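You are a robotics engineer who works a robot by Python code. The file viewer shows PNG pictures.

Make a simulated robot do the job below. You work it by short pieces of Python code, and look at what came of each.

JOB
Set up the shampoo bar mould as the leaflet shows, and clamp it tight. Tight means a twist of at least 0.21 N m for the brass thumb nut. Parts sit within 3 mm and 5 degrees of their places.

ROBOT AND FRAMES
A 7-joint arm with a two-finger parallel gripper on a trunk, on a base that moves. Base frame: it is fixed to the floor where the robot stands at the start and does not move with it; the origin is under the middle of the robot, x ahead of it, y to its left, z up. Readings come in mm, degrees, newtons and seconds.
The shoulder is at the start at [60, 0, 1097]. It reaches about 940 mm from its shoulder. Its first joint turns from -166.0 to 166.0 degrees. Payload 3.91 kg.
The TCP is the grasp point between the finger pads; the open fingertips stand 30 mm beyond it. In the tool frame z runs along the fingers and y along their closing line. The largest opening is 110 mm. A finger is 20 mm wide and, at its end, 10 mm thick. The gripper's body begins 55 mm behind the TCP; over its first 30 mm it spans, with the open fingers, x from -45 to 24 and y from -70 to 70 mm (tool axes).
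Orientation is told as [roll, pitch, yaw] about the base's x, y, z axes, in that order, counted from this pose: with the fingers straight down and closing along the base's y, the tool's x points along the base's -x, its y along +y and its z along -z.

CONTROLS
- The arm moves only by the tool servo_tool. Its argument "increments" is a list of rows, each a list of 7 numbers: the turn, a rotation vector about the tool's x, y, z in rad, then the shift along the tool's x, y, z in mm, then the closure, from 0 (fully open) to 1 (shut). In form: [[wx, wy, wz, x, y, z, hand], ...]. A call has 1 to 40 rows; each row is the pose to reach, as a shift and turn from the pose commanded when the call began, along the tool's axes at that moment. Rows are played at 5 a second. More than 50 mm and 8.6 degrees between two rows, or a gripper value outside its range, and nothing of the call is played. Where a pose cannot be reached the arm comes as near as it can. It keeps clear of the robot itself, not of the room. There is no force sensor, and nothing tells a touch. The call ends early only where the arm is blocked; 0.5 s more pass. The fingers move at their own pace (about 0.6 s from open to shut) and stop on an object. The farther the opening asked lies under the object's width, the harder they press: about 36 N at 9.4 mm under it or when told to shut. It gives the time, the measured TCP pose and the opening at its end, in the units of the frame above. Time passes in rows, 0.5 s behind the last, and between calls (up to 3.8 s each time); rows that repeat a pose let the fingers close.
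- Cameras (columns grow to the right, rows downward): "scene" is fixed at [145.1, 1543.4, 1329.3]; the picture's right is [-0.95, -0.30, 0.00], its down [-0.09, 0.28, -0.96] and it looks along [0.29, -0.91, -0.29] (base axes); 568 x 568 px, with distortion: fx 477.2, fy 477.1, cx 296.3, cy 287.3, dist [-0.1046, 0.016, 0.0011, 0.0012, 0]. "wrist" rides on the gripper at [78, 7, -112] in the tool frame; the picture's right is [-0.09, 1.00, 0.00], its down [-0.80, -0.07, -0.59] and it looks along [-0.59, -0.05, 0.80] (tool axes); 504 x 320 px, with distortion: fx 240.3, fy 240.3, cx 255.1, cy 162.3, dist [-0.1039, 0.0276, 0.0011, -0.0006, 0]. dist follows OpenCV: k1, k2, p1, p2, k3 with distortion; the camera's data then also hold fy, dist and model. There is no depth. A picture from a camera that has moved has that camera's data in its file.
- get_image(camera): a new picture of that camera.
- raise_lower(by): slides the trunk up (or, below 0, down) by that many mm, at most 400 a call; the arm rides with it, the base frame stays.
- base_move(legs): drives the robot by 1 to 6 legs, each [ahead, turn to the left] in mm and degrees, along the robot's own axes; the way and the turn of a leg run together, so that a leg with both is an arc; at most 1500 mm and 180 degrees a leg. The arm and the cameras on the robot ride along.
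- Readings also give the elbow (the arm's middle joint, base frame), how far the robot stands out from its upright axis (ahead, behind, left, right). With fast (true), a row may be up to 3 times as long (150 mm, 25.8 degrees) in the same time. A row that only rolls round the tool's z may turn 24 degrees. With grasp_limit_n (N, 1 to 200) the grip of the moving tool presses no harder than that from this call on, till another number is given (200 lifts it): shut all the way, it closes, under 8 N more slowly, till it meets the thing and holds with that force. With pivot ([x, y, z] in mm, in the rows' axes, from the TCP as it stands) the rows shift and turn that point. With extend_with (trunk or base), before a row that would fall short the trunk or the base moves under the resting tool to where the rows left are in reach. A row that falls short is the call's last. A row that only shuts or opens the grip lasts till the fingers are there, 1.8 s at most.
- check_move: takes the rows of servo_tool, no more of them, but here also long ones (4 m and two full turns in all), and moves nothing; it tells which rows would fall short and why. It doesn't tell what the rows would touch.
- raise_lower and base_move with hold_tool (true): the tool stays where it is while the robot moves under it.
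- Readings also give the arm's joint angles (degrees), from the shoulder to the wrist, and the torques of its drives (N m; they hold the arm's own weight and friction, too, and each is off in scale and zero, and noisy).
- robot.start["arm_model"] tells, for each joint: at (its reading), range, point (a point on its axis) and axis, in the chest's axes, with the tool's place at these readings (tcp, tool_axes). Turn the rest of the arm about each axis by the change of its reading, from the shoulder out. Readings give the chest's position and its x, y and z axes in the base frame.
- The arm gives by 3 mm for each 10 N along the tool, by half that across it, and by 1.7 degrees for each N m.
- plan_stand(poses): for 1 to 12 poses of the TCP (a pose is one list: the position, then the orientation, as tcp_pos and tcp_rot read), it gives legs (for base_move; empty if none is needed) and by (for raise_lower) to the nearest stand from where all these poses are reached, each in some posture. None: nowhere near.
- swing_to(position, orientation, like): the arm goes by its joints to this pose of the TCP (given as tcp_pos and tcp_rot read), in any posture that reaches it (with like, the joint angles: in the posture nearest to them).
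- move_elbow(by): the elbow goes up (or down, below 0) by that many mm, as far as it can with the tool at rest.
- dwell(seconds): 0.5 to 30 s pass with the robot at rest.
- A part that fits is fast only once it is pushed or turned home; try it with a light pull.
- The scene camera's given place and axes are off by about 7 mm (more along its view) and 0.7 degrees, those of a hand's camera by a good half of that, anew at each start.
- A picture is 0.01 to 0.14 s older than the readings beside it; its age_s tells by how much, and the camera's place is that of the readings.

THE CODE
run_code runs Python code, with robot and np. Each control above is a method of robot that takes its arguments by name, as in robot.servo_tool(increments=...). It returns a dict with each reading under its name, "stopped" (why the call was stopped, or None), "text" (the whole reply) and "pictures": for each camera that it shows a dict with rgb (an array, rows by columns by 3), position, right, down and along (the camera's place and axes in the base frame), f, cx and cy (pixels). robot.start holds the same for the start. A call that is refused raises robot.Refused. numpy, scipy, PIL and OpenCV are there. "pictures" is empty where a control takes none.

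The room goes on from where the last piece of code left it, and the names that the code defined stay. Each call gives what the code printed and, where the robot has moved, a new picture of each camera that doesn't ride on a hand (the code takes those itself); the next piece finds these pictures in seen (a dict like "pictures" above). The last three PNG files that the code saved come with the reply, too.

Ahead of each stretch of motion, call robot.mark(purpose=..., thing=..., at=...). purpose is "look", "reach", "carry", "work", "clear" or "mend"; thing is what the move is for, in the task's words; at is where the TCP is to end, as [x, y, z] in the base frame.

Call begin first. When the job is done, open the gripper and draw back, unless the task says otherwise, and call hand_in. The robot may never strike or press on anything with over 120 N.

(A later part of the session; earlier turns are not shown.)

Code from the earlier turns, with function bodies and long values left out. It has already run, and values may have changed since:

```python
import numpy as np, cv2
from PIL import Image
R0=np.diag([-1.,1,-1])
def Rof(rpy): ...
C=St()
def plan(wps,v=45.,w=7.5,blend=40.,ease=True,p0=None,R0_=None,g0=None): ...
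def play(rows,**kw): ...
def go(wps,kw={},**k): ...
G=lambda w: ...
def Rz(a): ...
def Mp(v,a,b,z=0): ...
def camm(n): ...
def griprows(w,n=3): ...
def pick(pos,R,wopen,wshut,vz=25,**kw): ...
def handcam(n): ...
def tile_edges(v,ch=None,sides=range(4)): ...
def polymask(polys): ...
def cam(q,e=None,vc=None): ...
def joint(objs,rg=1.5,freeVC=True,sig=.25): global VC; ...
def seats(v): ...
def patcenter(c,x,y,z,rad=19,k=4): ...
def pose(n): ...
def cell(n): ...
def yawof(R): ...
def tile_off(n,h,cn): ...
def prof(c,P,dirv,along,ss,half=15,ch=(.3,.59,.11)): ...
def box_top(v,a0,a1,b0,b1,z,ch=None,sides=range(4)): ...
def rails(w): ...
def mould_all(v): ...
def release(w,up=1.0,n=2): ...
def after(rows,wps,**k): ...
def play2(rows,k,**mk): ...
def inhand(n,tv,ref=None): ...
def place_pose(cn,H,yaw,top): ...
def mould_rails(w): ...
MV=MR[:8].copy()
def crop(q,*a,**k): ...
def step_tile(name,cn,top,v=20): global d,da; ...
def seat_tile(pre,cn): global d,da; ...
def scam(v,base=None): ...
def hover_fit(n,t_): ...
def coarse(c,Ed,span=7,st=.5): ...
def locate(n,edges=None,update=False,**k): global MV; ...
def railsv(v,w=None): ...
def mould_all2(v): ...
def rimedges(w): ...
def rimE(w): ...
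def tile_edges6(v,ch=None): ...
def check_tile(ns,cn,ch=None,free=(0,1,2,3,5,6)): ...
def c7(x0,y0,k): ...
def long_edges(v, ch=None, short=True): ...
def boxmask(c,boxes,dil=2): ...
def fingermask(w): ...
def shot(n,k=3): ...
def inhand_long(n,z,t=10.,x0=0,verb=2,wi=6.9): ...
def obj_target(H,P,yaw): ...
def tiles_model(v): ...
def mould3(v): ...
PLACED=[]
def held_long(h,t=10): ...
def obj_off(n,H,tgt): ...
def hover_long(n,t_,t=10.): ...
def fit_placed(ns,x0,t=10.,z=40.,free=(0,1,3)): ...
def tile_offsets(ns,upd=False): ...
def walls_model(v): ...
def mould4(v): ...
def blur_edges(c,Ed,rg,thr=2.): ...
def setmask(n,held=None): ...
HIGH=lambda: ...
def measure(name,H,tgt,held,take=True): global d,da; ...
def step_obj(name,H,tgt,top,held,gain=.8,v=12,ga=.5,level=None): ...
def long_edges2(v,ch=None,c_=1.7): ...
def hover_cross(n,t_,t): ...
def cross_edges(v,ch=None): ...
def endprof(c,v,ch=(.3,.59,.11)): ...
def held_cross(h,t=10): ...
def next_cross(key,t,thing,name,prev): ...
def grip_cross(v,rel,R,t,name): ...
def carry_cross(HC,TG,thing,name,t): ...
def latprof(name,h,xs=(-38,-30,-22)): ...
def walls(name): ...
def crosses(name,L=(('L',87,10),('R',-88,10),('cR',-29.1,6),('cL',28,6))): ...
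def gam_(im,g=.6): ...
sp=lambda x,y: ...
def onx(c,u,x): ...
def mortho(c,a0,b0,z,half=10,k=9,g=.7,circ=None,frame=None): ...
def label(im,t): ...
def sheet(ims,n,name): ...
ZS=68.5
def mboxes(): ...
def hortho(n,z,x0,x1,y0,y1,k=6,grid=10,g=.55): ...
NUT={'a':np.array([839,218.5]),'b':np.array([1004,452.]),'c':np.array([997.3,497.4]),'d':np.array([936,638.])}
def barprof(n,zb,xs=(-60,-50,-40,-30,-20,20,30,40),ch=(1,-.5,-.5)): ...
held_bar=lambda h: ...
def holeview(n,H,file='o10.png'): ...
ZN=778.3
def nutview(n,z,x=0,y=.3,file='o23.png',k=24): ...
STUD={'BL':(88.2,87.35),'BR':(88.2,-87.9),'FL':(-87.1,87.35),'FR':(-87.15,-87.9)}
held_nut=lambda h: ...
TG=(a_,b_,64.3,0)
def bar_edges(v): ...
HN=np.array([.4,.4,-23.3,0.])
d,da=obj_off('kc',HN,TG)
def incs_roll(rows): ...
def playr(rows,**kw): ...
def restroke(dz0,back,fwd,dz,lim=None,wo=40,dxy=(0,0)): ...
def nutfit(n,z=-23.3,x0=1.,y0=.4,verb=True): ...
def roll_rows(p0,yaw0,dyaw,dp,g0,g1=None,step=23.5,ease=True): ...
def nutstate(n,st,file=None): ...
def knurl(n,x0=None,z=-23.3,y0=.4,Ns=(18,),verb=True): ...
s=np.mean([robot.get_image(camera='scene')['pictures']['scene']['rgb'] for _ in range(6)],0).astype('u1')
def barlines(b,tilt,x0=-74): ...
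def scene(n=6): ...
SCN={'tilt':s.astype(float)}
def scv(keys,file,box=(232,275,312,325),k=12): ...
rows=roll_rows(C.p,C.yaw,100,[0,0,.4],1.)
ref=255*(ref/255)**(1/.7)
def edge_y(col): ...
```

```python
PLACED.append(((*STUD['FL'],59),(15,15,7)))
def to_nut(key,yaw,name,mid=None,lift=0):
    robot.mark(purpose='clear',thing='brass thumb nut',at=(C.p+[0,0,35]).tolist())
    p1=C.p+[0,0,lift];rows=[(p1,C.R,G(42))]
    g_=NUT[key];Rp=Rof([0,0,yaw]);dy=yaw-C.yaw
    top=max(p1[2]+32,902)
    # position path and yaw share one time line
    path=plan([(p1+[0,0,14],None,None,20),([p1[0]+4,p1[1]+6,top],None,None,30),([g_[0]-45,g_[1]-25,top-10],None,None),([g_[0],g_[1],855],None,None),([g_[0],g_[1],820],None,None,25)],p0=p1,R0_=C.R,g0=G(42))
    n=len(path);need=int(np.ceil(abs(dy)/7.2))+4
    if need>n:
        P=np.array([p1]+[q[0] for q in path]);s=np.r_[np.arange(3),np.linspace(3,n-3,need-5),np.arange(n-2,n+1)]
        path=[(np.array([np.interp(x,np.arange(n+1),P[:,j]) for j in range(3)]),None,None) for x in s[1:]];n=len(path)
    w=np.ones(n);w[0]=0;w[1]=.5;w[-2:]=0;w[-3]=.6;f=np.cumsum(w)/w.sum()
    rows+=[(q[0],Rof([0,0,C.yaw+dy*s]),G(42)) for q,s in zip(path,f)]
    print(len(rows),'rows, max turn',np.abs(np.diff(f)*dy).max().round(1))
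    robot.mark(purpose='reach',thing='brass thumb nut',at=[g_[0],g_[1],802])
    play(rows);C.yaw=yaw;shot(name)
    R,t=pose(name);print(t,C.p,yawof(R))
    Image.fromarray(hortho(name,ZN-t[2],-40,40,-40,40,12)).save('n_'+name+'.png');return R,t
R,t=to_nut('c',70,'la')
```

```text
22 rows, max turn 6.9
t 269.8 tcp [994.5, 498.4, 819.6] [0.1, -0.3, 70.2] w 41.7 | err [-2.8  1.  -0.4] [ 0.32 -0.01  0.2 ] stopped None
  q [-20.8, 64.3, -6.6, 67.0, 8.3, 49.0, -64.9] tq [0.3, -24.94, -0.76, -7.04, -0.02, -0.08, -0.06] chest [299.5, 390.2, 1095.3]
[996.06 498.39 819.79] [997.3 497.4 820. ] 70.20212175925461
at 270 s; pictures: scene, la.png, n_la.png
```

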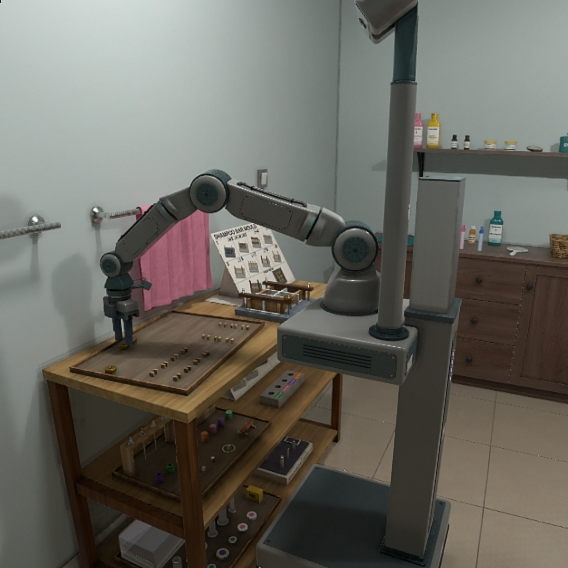

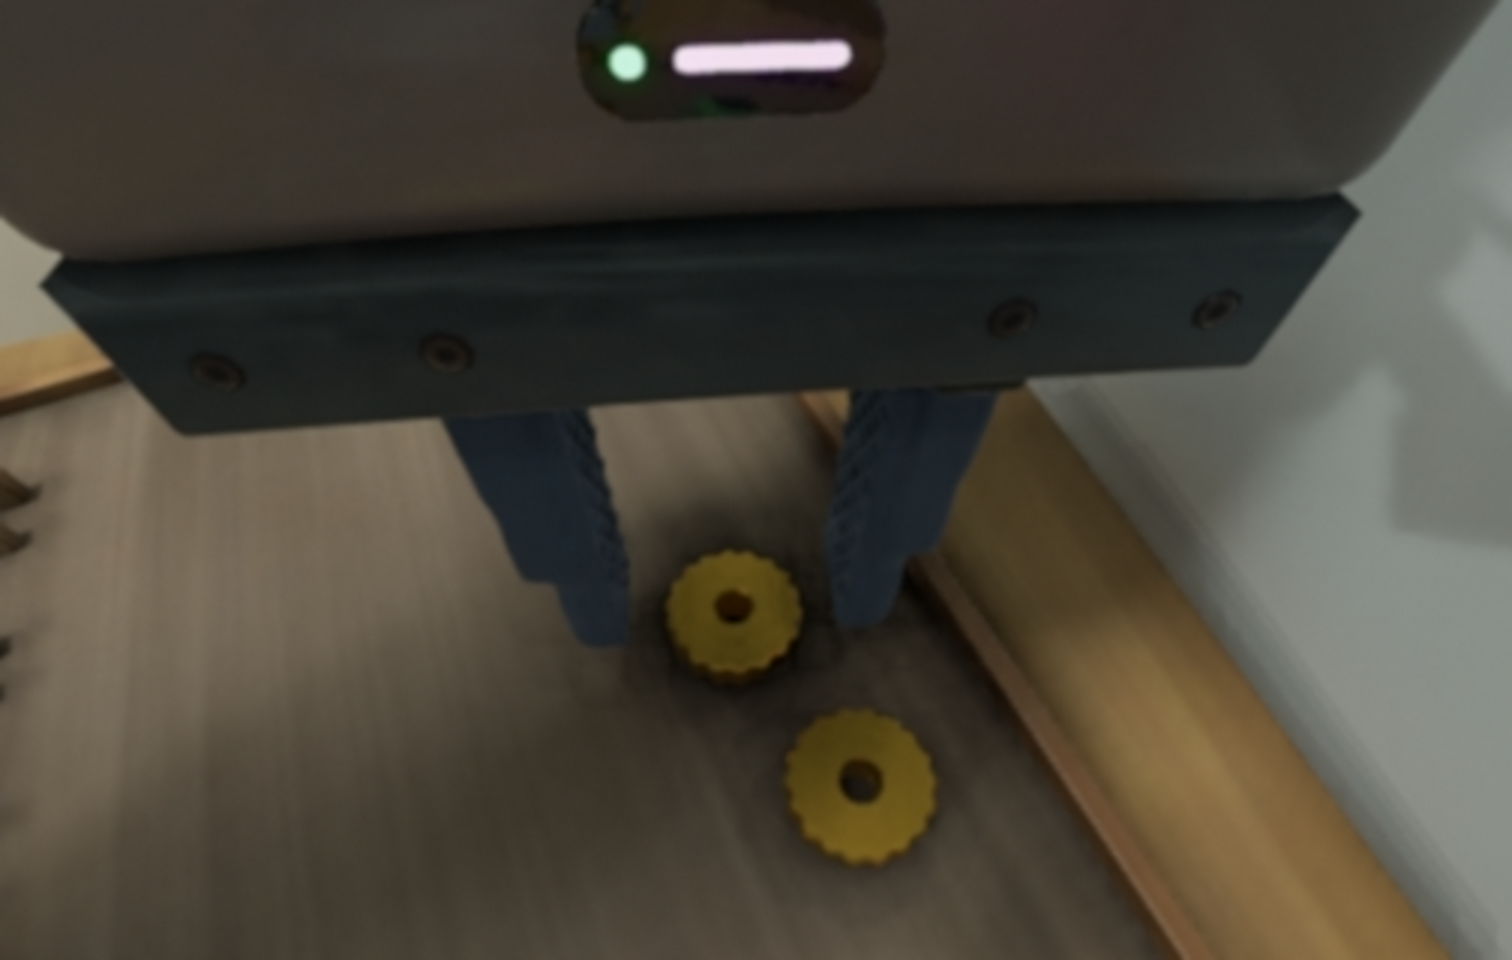

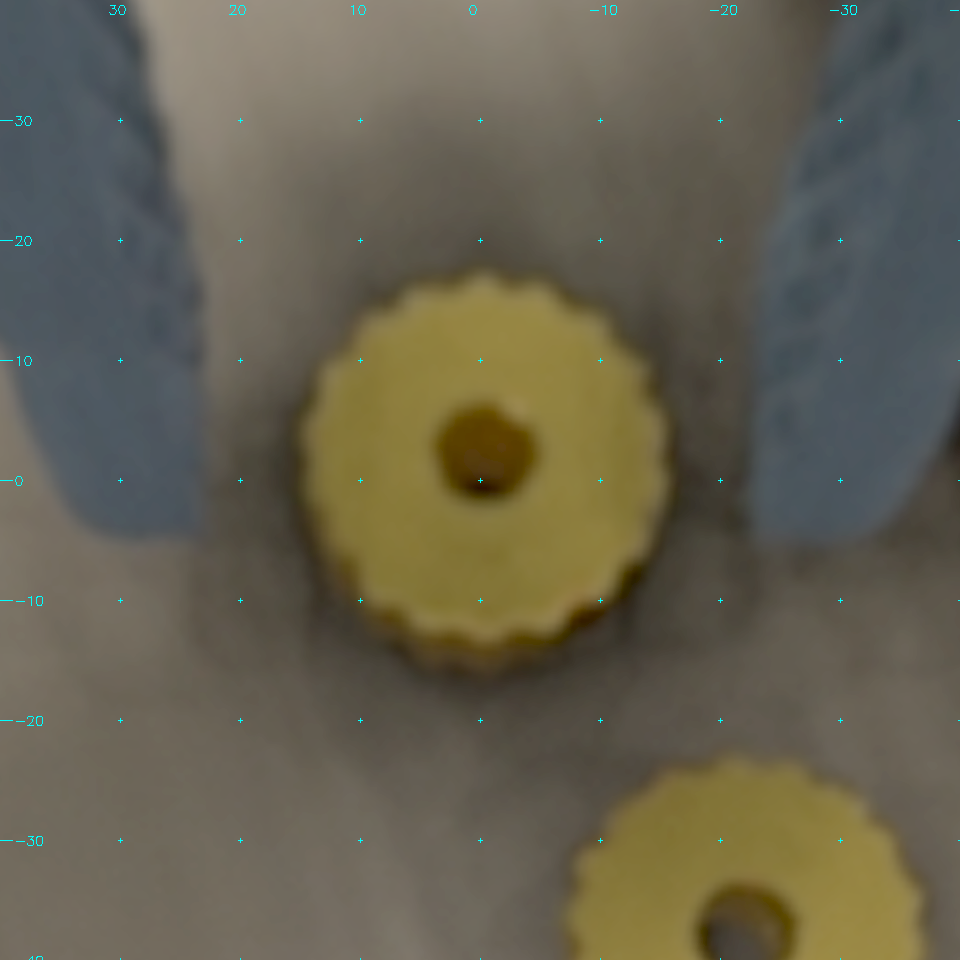

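```python
def grip_nut(dx,dy,name):
    R,t=pose(PREV);dz=801.6-t[2]
    pick(C.p+R@R0@np.array([dx,dy,dz]),C.R,41,0,vz=15,grasp_limit_n=20);shot(name)
    R,t=pose(name);print(t);z=ZN-t[2];nutview(name,z,0,.4,'n_'+name+'.png',16);nutfit(name,z,0.5);return z
PREV='la';z=grip_nut(1.5,-.7,'lb');print(z)
```

```text
t 271.7 tcp [997.0, 501.1, 801.9] [-0.2, 0.1, 70.1] w 28.7 | err [-1.48  2.43  0.09] [-0.16 -0.15  0.1 ] stopped None
  q [-21.1, 66.6, -6.7, 65.5, 8.1, 48.2, -64.2] tq [-0.01, -24.26, -1.13, -7.59, -0.18, -0.05, -0.08] chest [299.4, 390.1, 1095.4]
[998.33 500.19 802.28]
lb nut centre 0.86 stud span 7.49 8.33 stud far edge - nut 7.48
-23.97963711661066
at 272 s; pictures: scene, lb.png, n_lb.png
```

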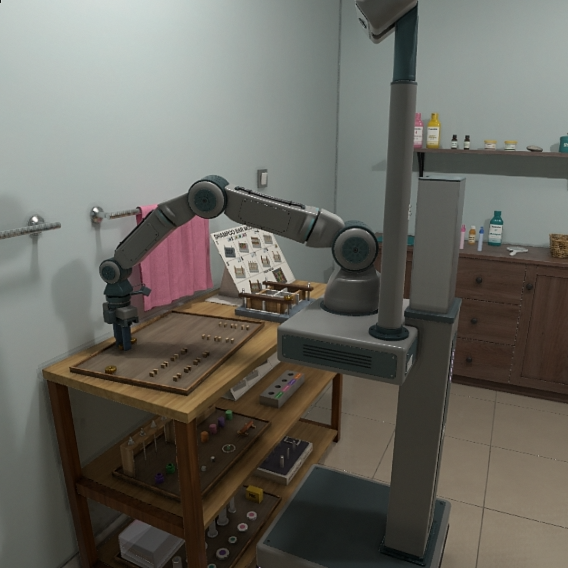

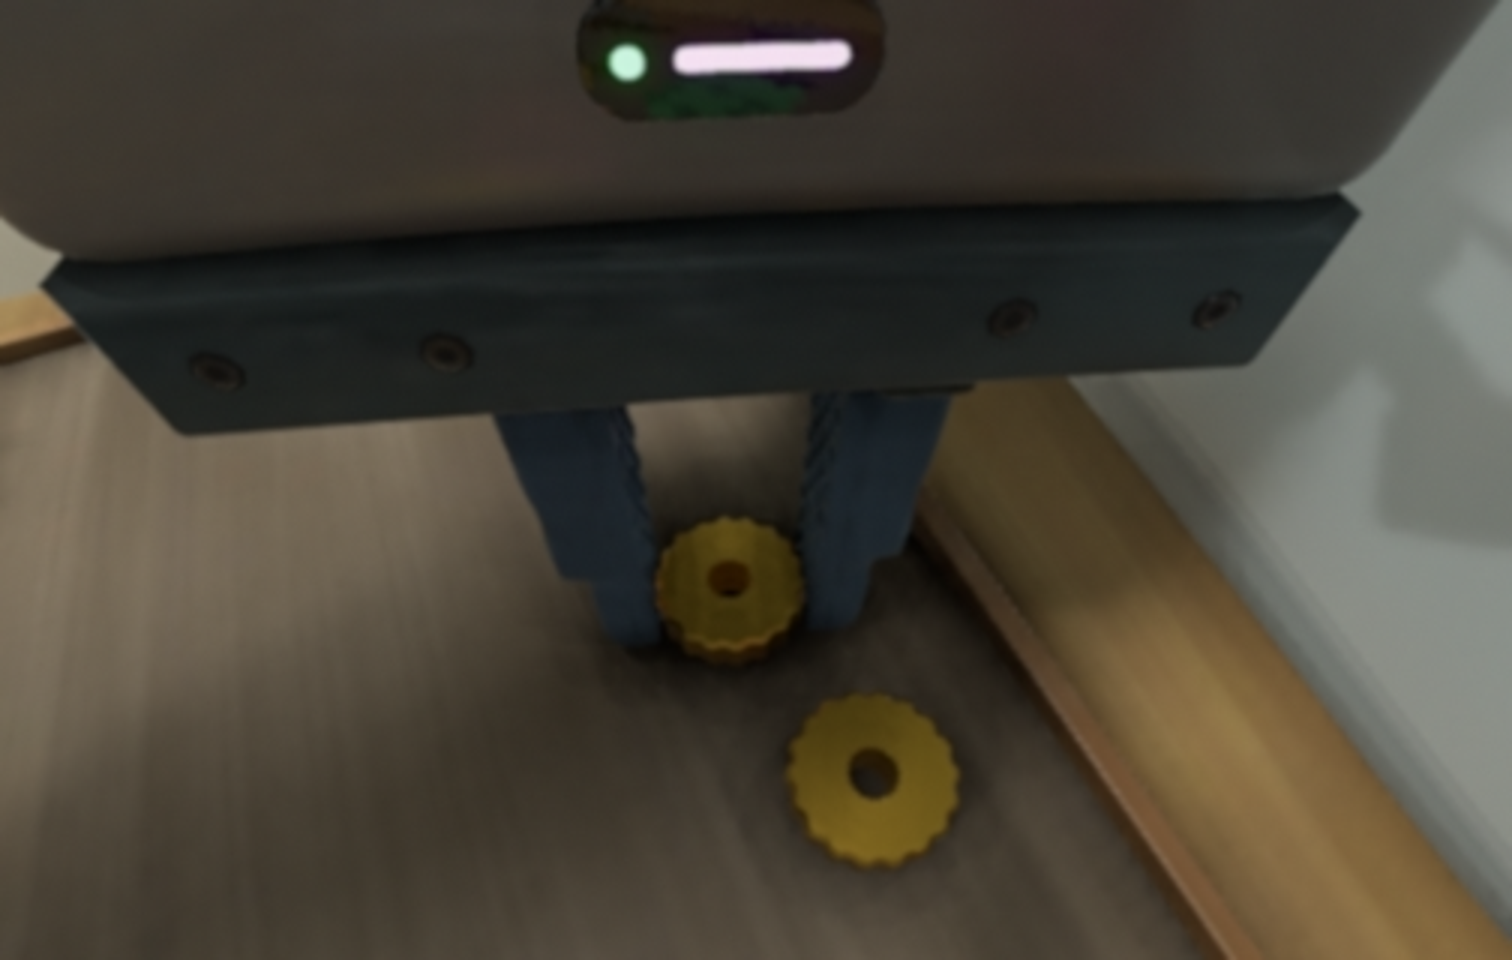

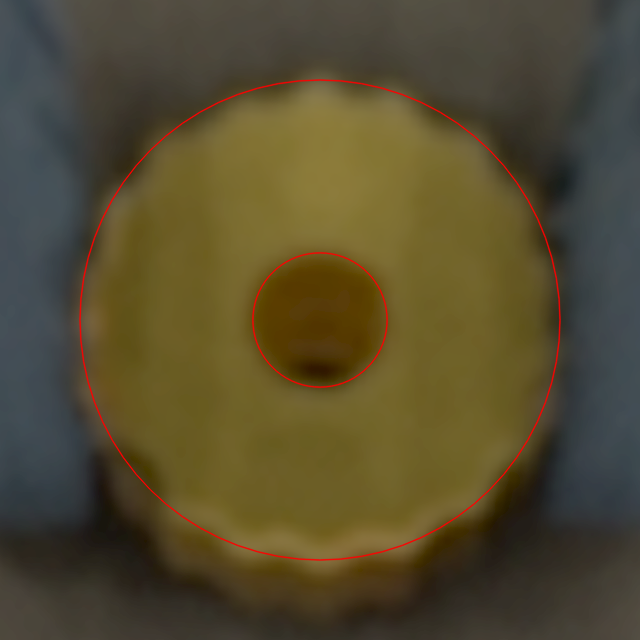

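```python
def carry_nut(st,yaw,name,via=None):
    global TG
    a_,b_=STUD[st];TG=(a_,b_,66,0)
    p_,R=obj_target(HN,Mp(MV,a_,b_,90),yaw);p_+=[-.8,1.2,-.5];print(p_)
    robot.mark(purpose='carry',thing='brass thumb nut',at=(p_-[0,0,19]).tolist())
    u=(C.p-p_)[:2];u/=np.linalg.norm(u);dy=yaw-C.yaw
    rows=plan([(C.p+[0,0,22],None,None,22),(C.p+[-25*u[0],-25*u[1],70],Rof([0,0,C.yaw+dy*.1]),None)]+([(via,Rof([0,0,C.yaw+dy*.6]),None)] if via is not None else [])+[([p_[0]+60*u[0],p_[1]+60*u[1],914],Rof([0,0,C.yaw+dy*.9]),None),([p_[0],p_[1],911],R,None),(p_,R,None,15)])
    play(rows);C.yaw=yaw;measure(name,HN,TG,held_nut(HN));print(d)
    R,t=pose(name)
    crop(name,300,400,1512,960,4,'m_'+name+'.png',[e[:2] for e in mould4(MV)],gam=.6,pts=[Mp(MV,*s_,ZS) for s_ in STUD.values()])
HN=np.array([0.05,.4,-24.,0.])
carry_nut('BL',112,'lc')
```

```text
[801.5   76.29 894.45]
t 275.0 tcp [801.3, 75.5, 894.5] [-0.1, -0.2, 112.0] w 28.7 | err [-0.2  -0.79  0.05] [ 0.22 -0.02 -0.  ] stopped None
  q [32.1, 43.3, 6.1, 97.6, -6.2, 39.5, -142.1] tq [0.08, -20.93, 0.53, -6.68, -0.16, -0.07, 0.02] chest [298.4, 390.8, 1096.5]
lc coarse 16.9 2.0 1.5 e [-1.72 -1.37 -0.93  0.05  0.02  0.09] true-cmd [-1.17 -1.4   0.  ]
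thing in mould axes [86.28 87.03 89.5 ] yaw -61.1 lean [-0.03 -0.28]
[-1.92 -0.32 23.5 ]
at 275 s; pictures: scene, lc.png, m_lc.png
```

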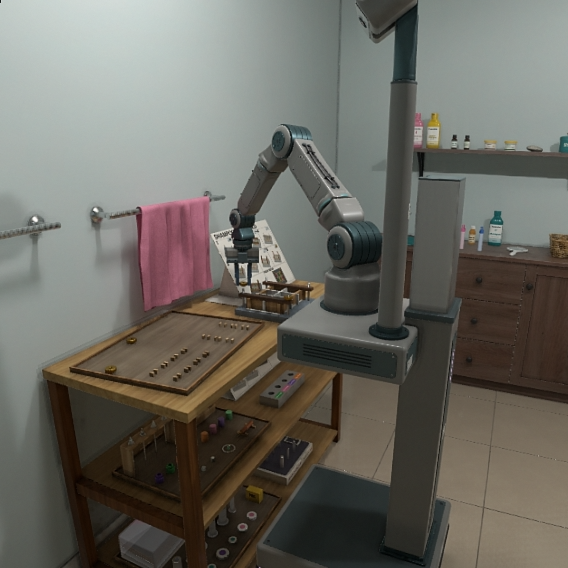

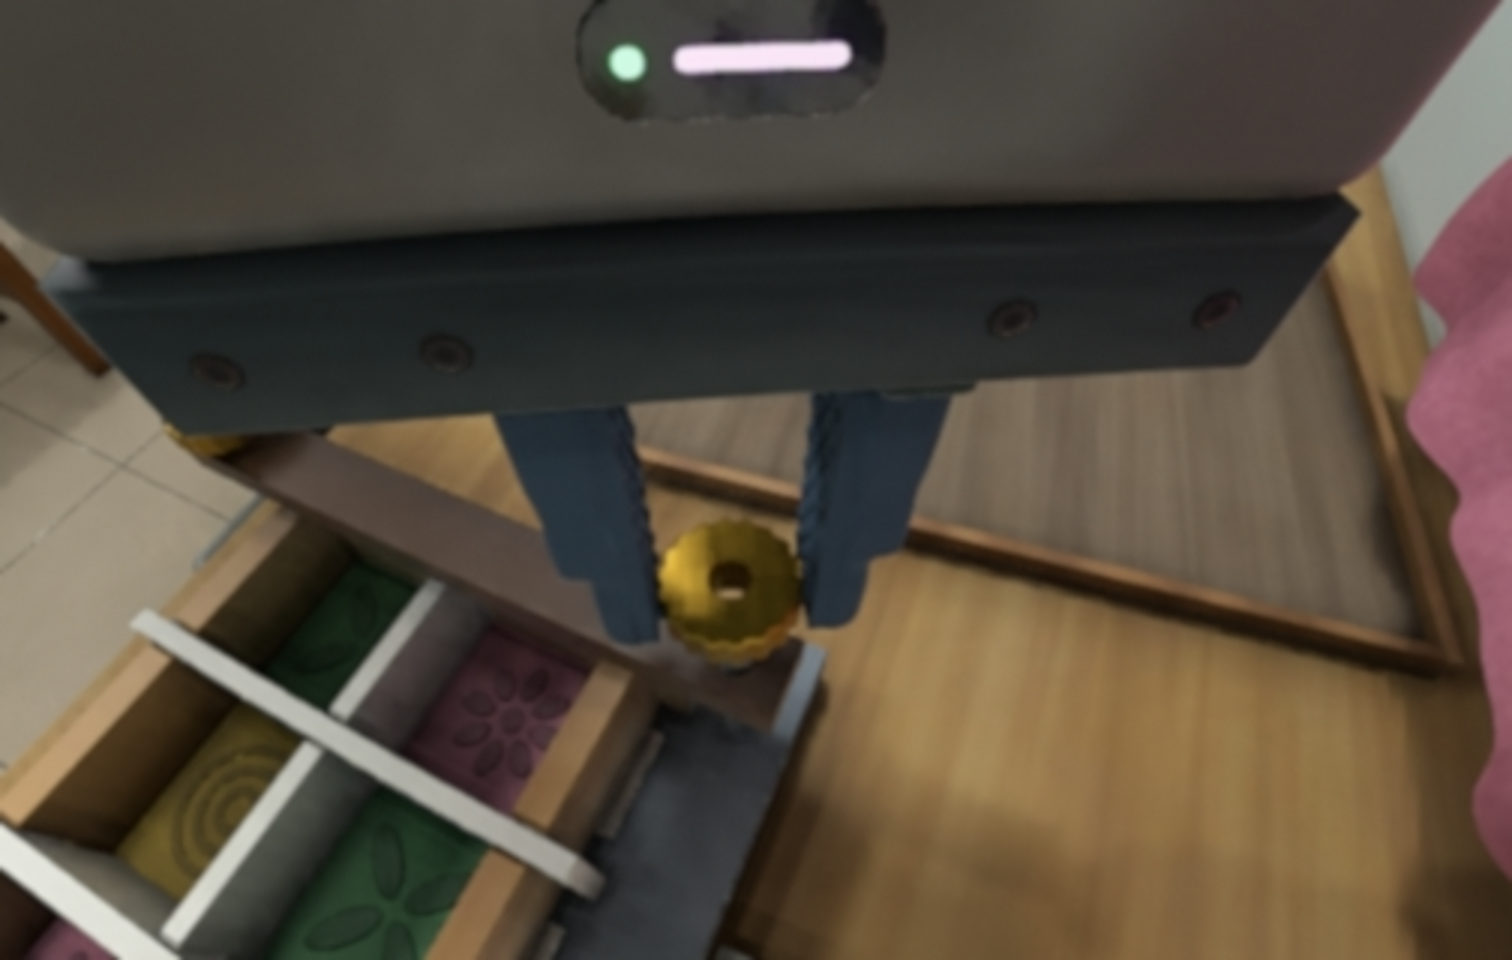

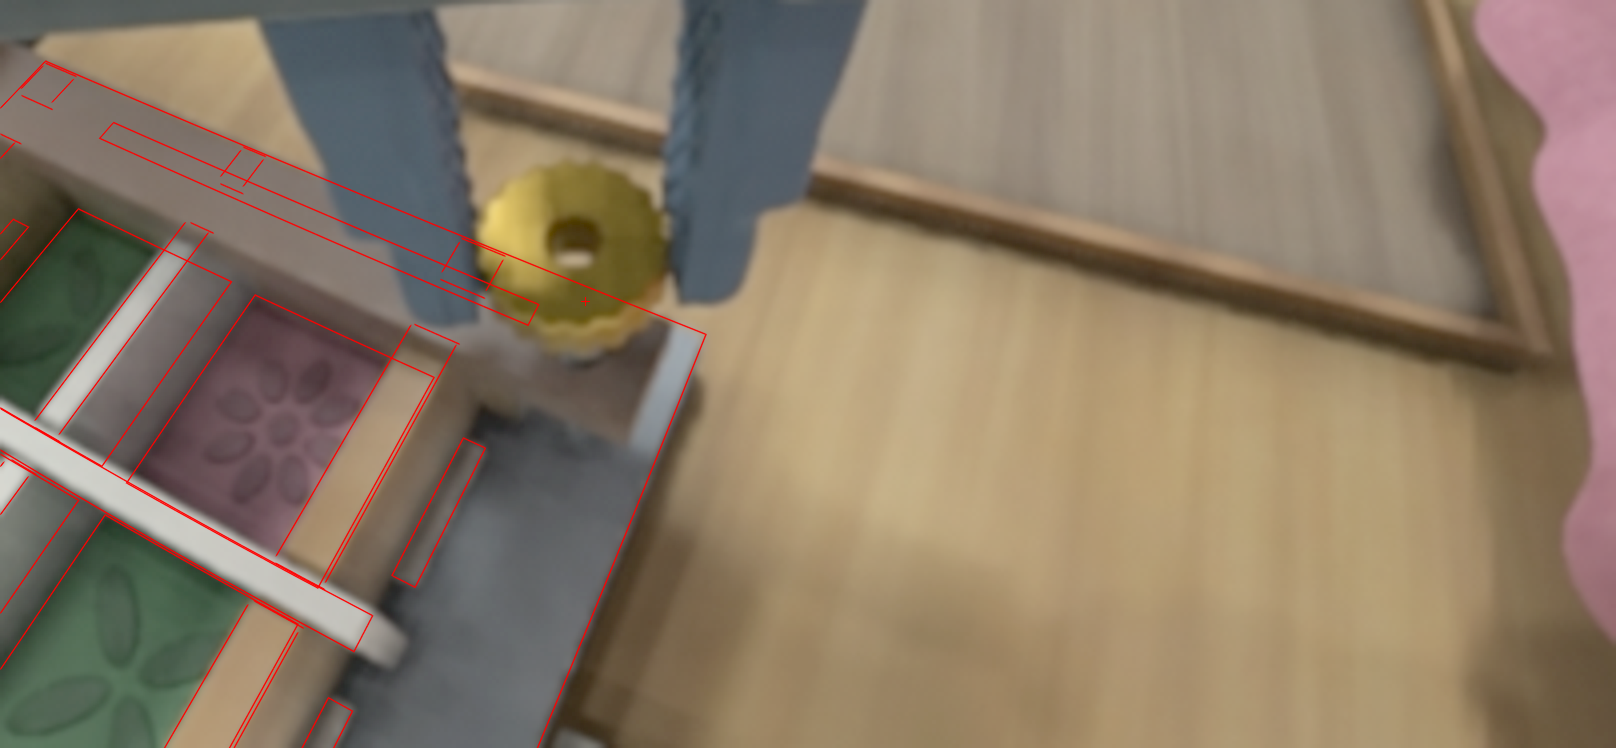

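```python
a=label(mortho(cam('lc'),*STUD['BL'],52.3,12,20,.55,(4,5)),'lc base');b=label(mortho(cam('kc'),*STUD['BL'],ZS,12,20,.7,(3.1,4)),'kc top');c_=label(mortho(cam('kc'),*STUD['BL'],52.3,12,20,.7,(4,5)),'kc base')
e_=label(mortho(cam('kf'),*STUD['FR'],ZS,12,20,.7,(3.1,4)),'kf FR top');f_=label(mortho(cam('kf'),*STUD['FR'],52.3,12,20,.7,(4,5)),'kf FR base')
sheet([a,b,c_,e_,f_],3,'o40.png')
```

```text
at 275 s; pictures: o40.png
```

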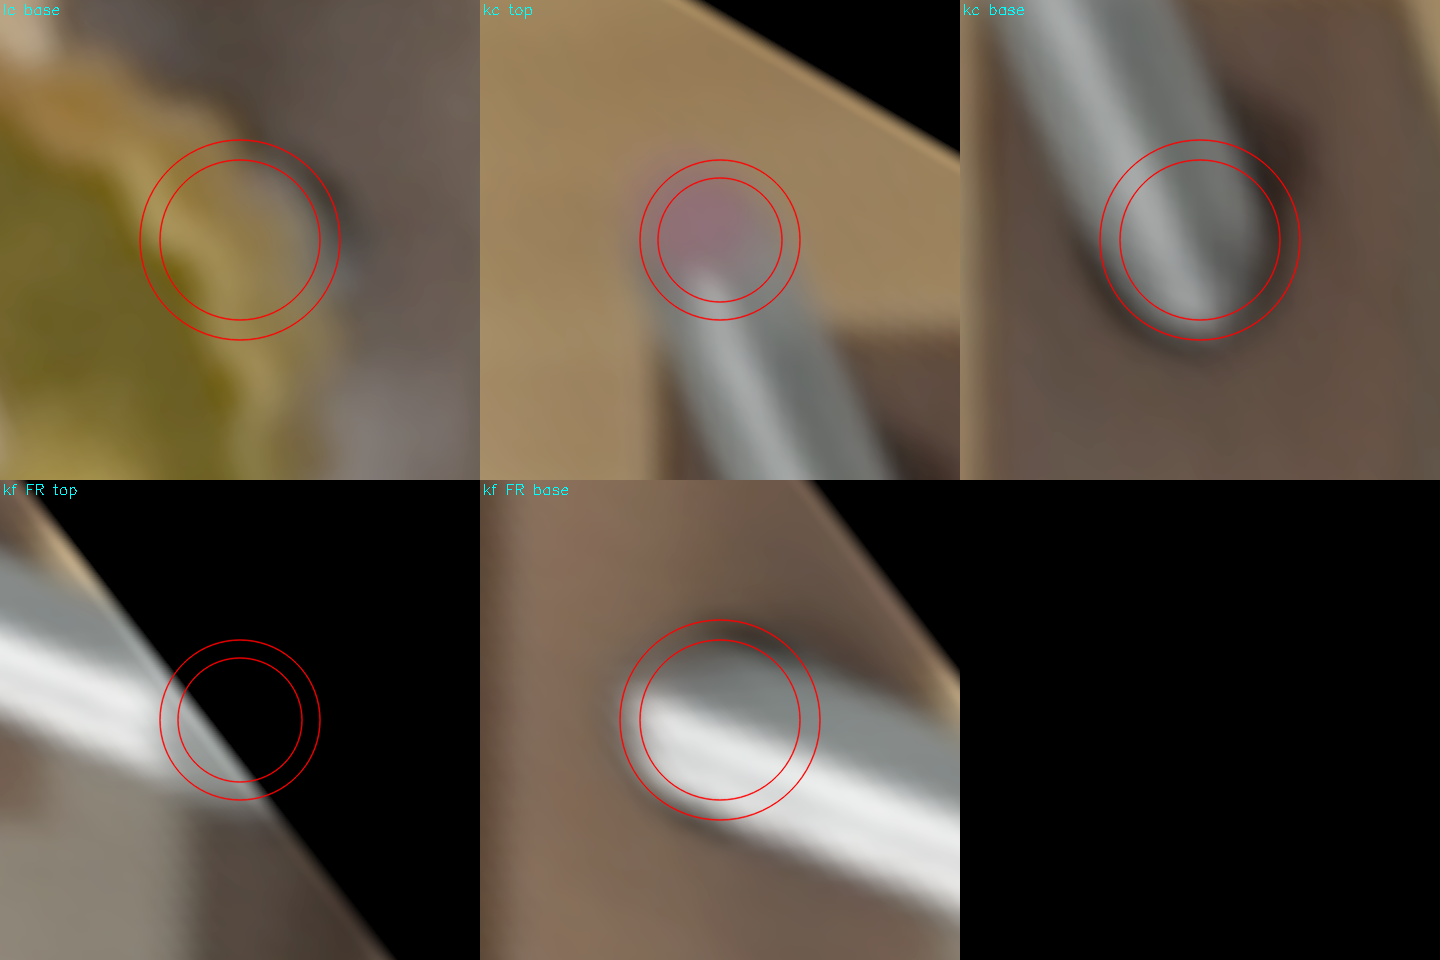

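```python
STUD['BL']=(88.0,87.5);TG=(*STUD['BL'],66,0);d,da=obj_off('lc',HN,TG)
step_obj('ld',HN,TG,83.5,held_nut(HN),gain=.8,v=6,ga=0);print(d)
nutview('ld',HN[2],HN[0],HN[1],'o41.png',16)
```

```text
thing in mould axes [86.28 87.03 89.5 ] yaw -61.1 lean [-0.03 -0.28]
t 276.1 tcp [803.5, 76.5, 888.3] [0.0, -0.2, 112.0] w 28.7 | err [ 0.59  0.   -0.15] [ 0.19  0.07 -0.  ] stopped None
  q [31.8, 44.4, 6.0, 97.1, -6.4, 39.0, -141.7] tq [1.08, -20.43, 0.7, -6.83, -0.01, -0.09, -0.07] chest [298.4, 390.9, 1096.5]
ld coarse 15.7 1.0 1.0 e [-0.98 -1.19 -1.42  0.05 -0.02  0.08] true-cmd [ 0.89 -0.72 -1.64]
thing in mould axes [89.59 88.31 81.86] yaw -61.09 lean [ 0.04 -0.23]
[ 1.59  0.81 15.86]
at 276 s; pictures: scene, ld.png, o41.png
```

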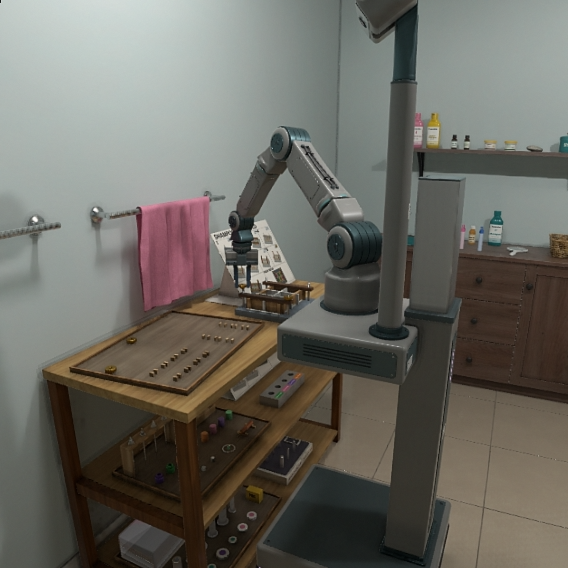

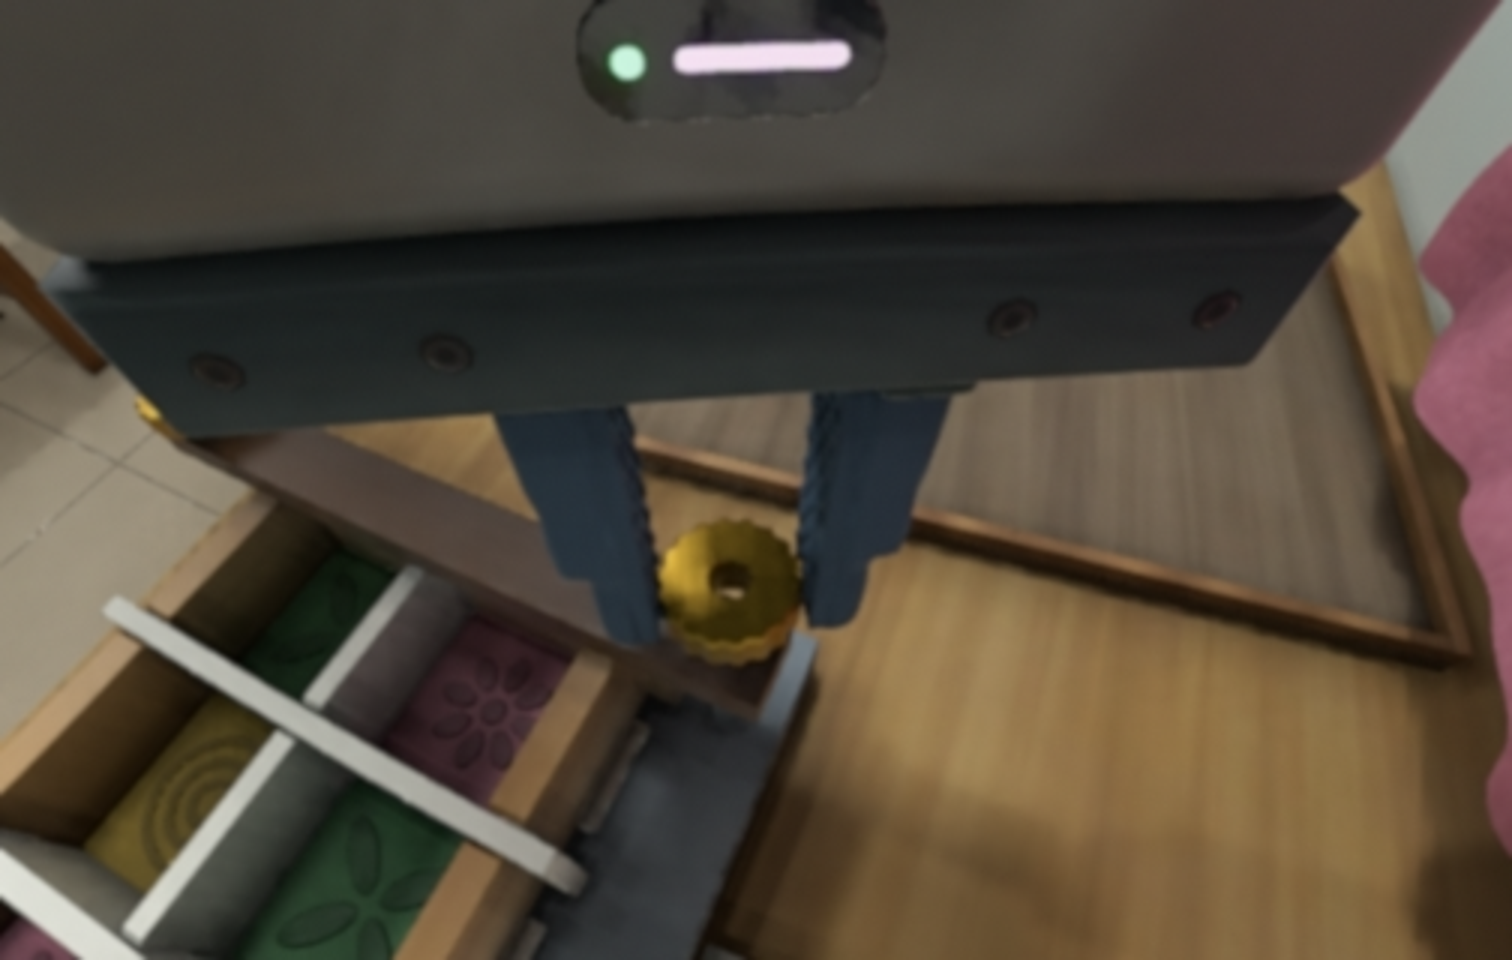

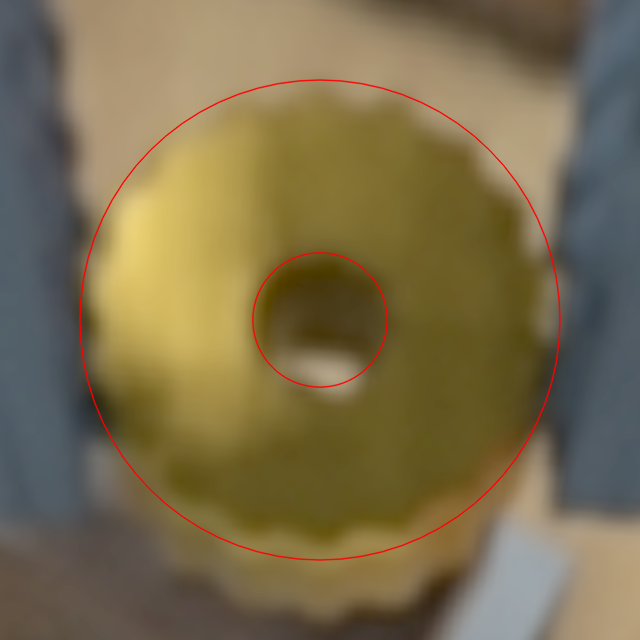

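```python
dd=Rz(MV[3])@np.array([d[0],d[1],0])*.65
go([(C.p-dd,None,None,2),(C.p-dd-[0,0,3.5],None,None,3)],blend=15)
measure('le',HN,TG,held_nut(HN));print(d)
nutview('le',HN[2],HN[0],HN[1],'o42.png',16)
```

```text
t 277.0 tcp [801.8, 75.3, 885.2] [0.0, -0.3, 112.0] w 28.7 | err [-0.02 -0.8   0.25] [0.28 0.11 0.  ] stopped None
  q [32.1, 44.7, 6.1, 97.1, -6.4, 38.7, -141.9] tq [1.19, -19.57, 0.26, -7.31, -0.13, -0.33, -0.11] chest [298.1, 391.1, 1096.5]
le coarse 16.5 2.0 0.5 e [-1.78 -1.84 -1.3  -0.   -0.02  0.12] true-cmd [-0.04 -2.29 -0.67]
thing in mould axes [87.81 86.15 79.33] yaw -61.05 lean [ 0.06 -0.32]
[-0.19 -1.35 13.33]
at 277 s; pictures: scene, le.png, o42.png
```

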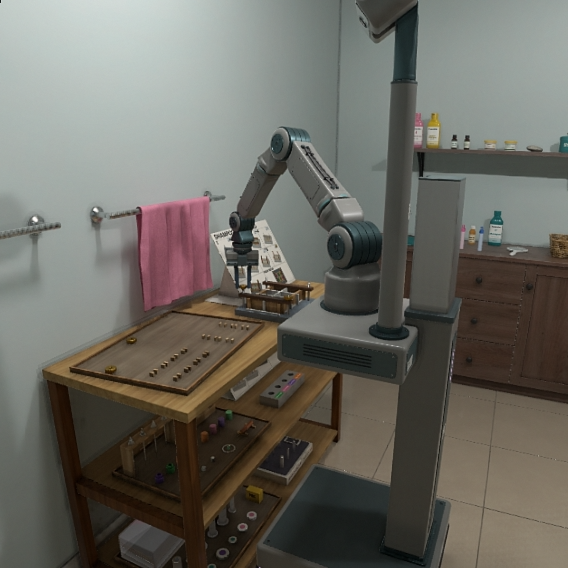

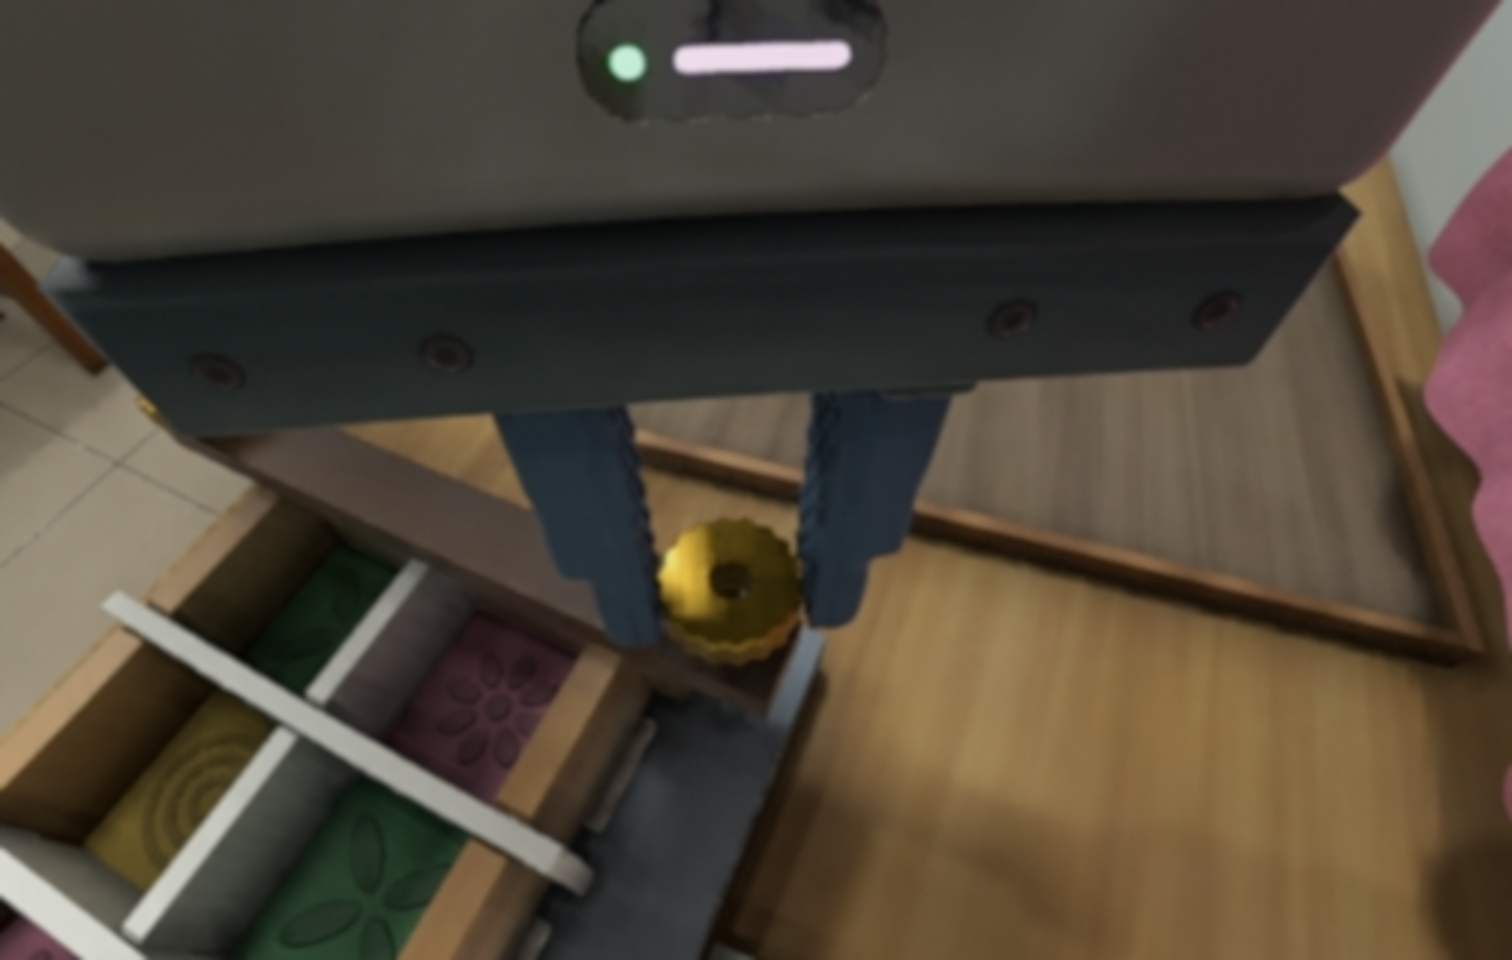

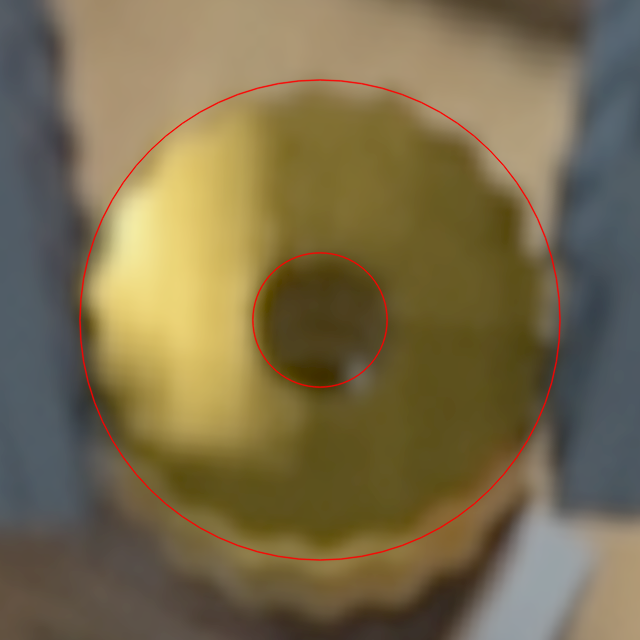

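```python
dd=Rz(MV[3])@np.array([d[0],d[1],0])*.6
go([(C.p-dd-[0,0,1],None,None,2),(C.p-dd-[0,0,8.8],None,None,4)],blend=15)
S,zn=nutstate('lf','BL');print(d)
nutview('lf',HN[2],HN[0],HN[1],'o43.png',16)
```

```text
t 278.3 tcp [802.4, 76.4, 875.8] [0.0, -0.2, 112.0] w 28.9 | err [ 0.37 -0.49 -0.35] [ 0.19  0.07 -0.  ] stopped None
  q [30.7, 45.4, 4.3, 97.3, -4.6, 37.6, -143.1] tq [0.31, -20.57, 0.52, -6.96, -0.06, -0.11, -0.08] chest [299.0, 390.6, 1096.4]
lf coarse 18.9 1.0 1.0 e [-1.27 -1.38 -1.57  0.05 -0.02  0.1 ] true-cmd [-0.1  -1.41 -1.42]
thing in mould axes [87.76 87.79 69.78] yaw -61.14 lean [ 0.07 -0.25]
lf nut centre 0.37 stud span -3.72 0.98 stud far edge - nut 0.61
stud in hand [ -0.33   0.33 -25.28] nut top in hand -22.6 nut top over plate 71.2 | by stud 73.1
[-0.24  0.29  3.78]
at 278 s; pictures: scene, lf.png, o43.png
```

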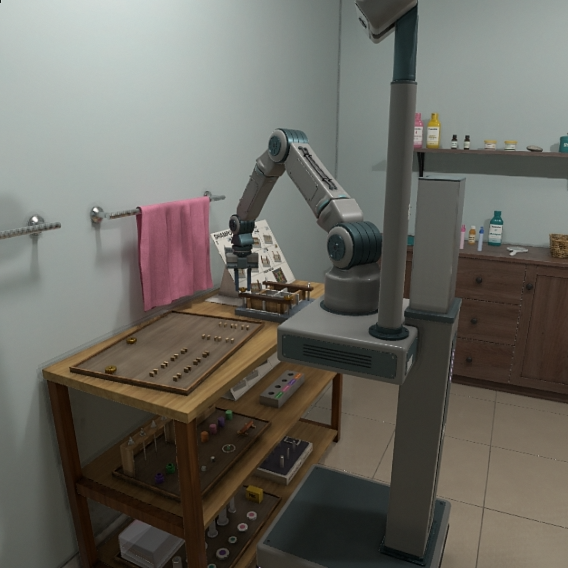

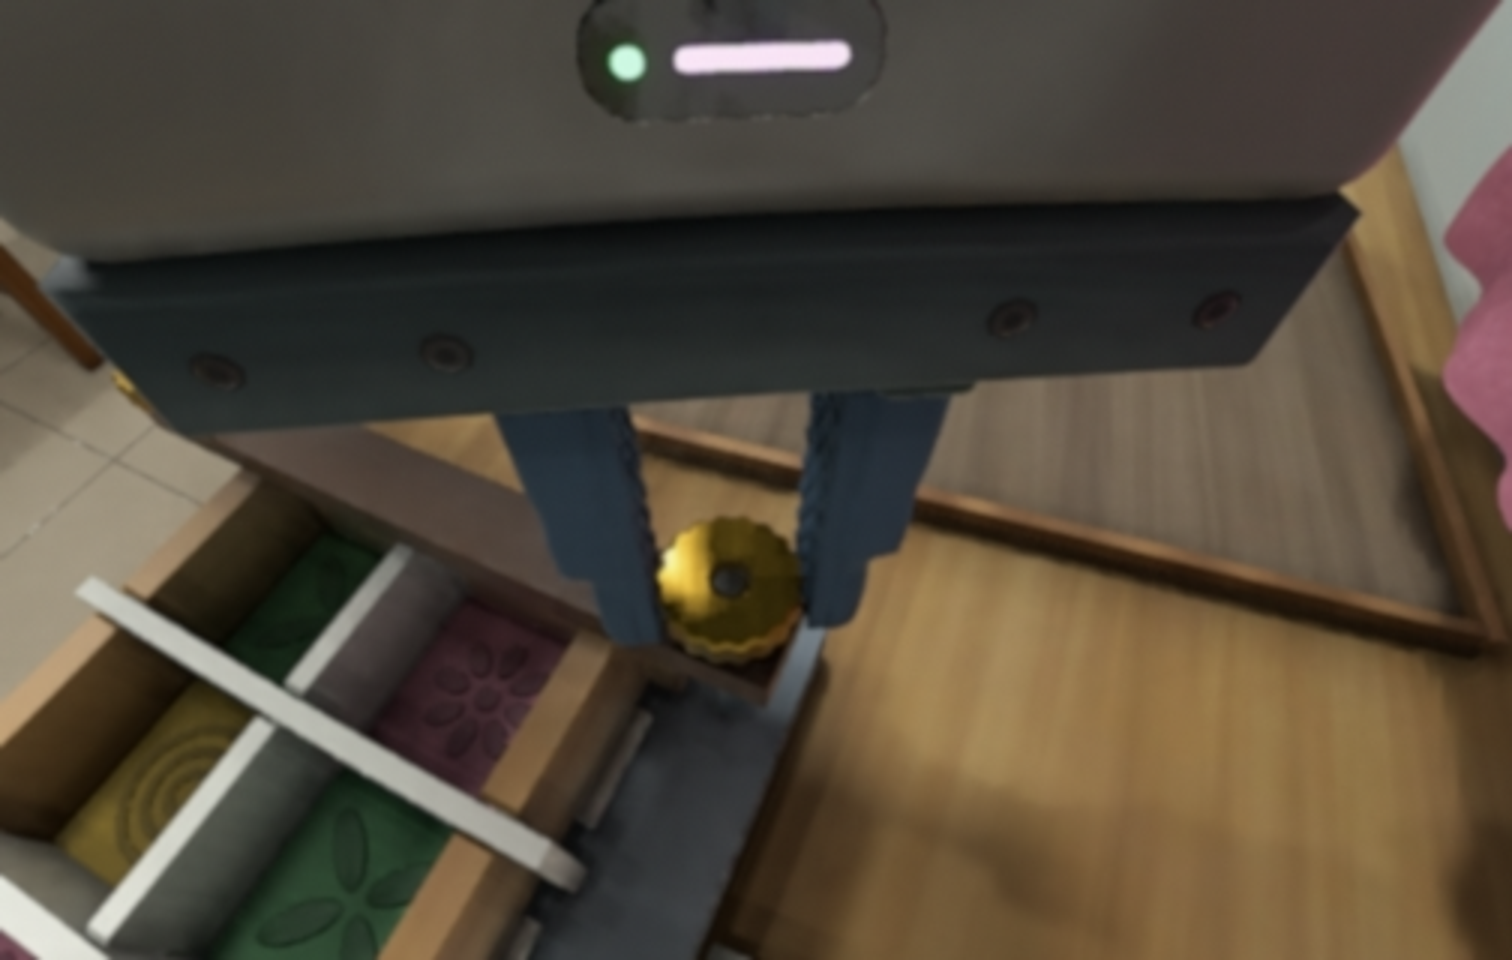

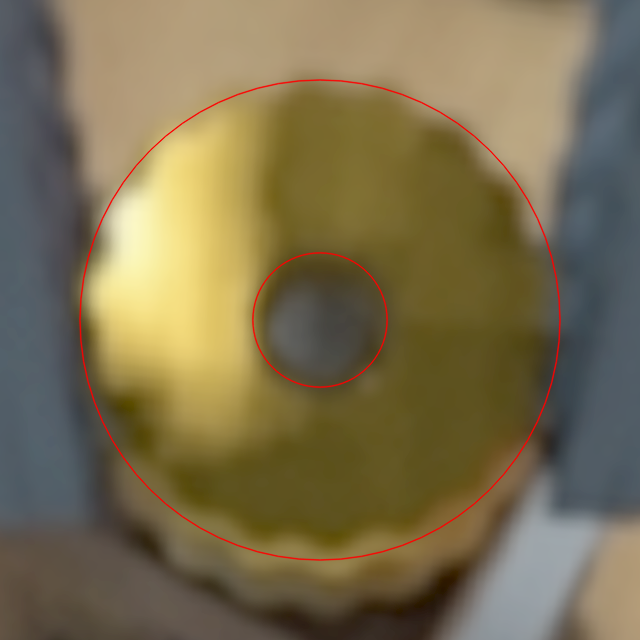

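```python
robot.mark(purpose='work',thing='brass thumb nut',at=(C.p-[0,0,5]).tolist())
rows=roll_rows(C.p,C.yaw,-360,[0,0,-2.3],1.)
t_=robot.check_move(increments=incs_roll(rows))['text'];print(t_)
assert 'every row' in t_
r=playr(rows,grasp_limit_n=12);C.yaw-=360
S,zn=nutstate('lg','BL');print(d);knurl('lf');knurl('lg')
nutview('lg',HN[2],HN[0],HN[1],'o44.png',16)
```

```text
every row is in reach
t 282.2 tcp [801.6, 76.7, 872.8] [0.1, -0.1, 111.8] w 28.9 | err [-0.43 -0.19 -1.05] [ 0.06  0.13 -0.2 ] stopped None
  q [-13.7, 68.9, -65.5, 97.4, 70.0, 64.7, 166.8] tq [0.07, -19.26, -8.71, -4.29, 0.51, -0.46, 0.0] chest [298.7, 390.9, 1096.6]
lg coarse 18.2 1.5 1.5 e [-1.77 -2.44 -0.56  0.02  0.01  0.1 ] true-cmd [-0.48 -1.76 -0.51]
thing in mould axes [87.4  87.32 68.39] yaw -61.31 lean [ 0.12 -0.05]
lg nut centre -0.15 stud span -2.92 2.25 stud far edge - nut 2.4
stud in hand [ -0.08  -0.21 -23.89] nut top in hand -24.0 nut top over plate 68.4 | by stud 69.8
[-0.6  -0.18  2.39]
lf tooth in hand 3.1 in world 15.1 amp 3.5
lg tooth in hand 7.9 in world 19.8 amp 2.4
at 282 s; pictures: scene, lg.png, o44.png
```

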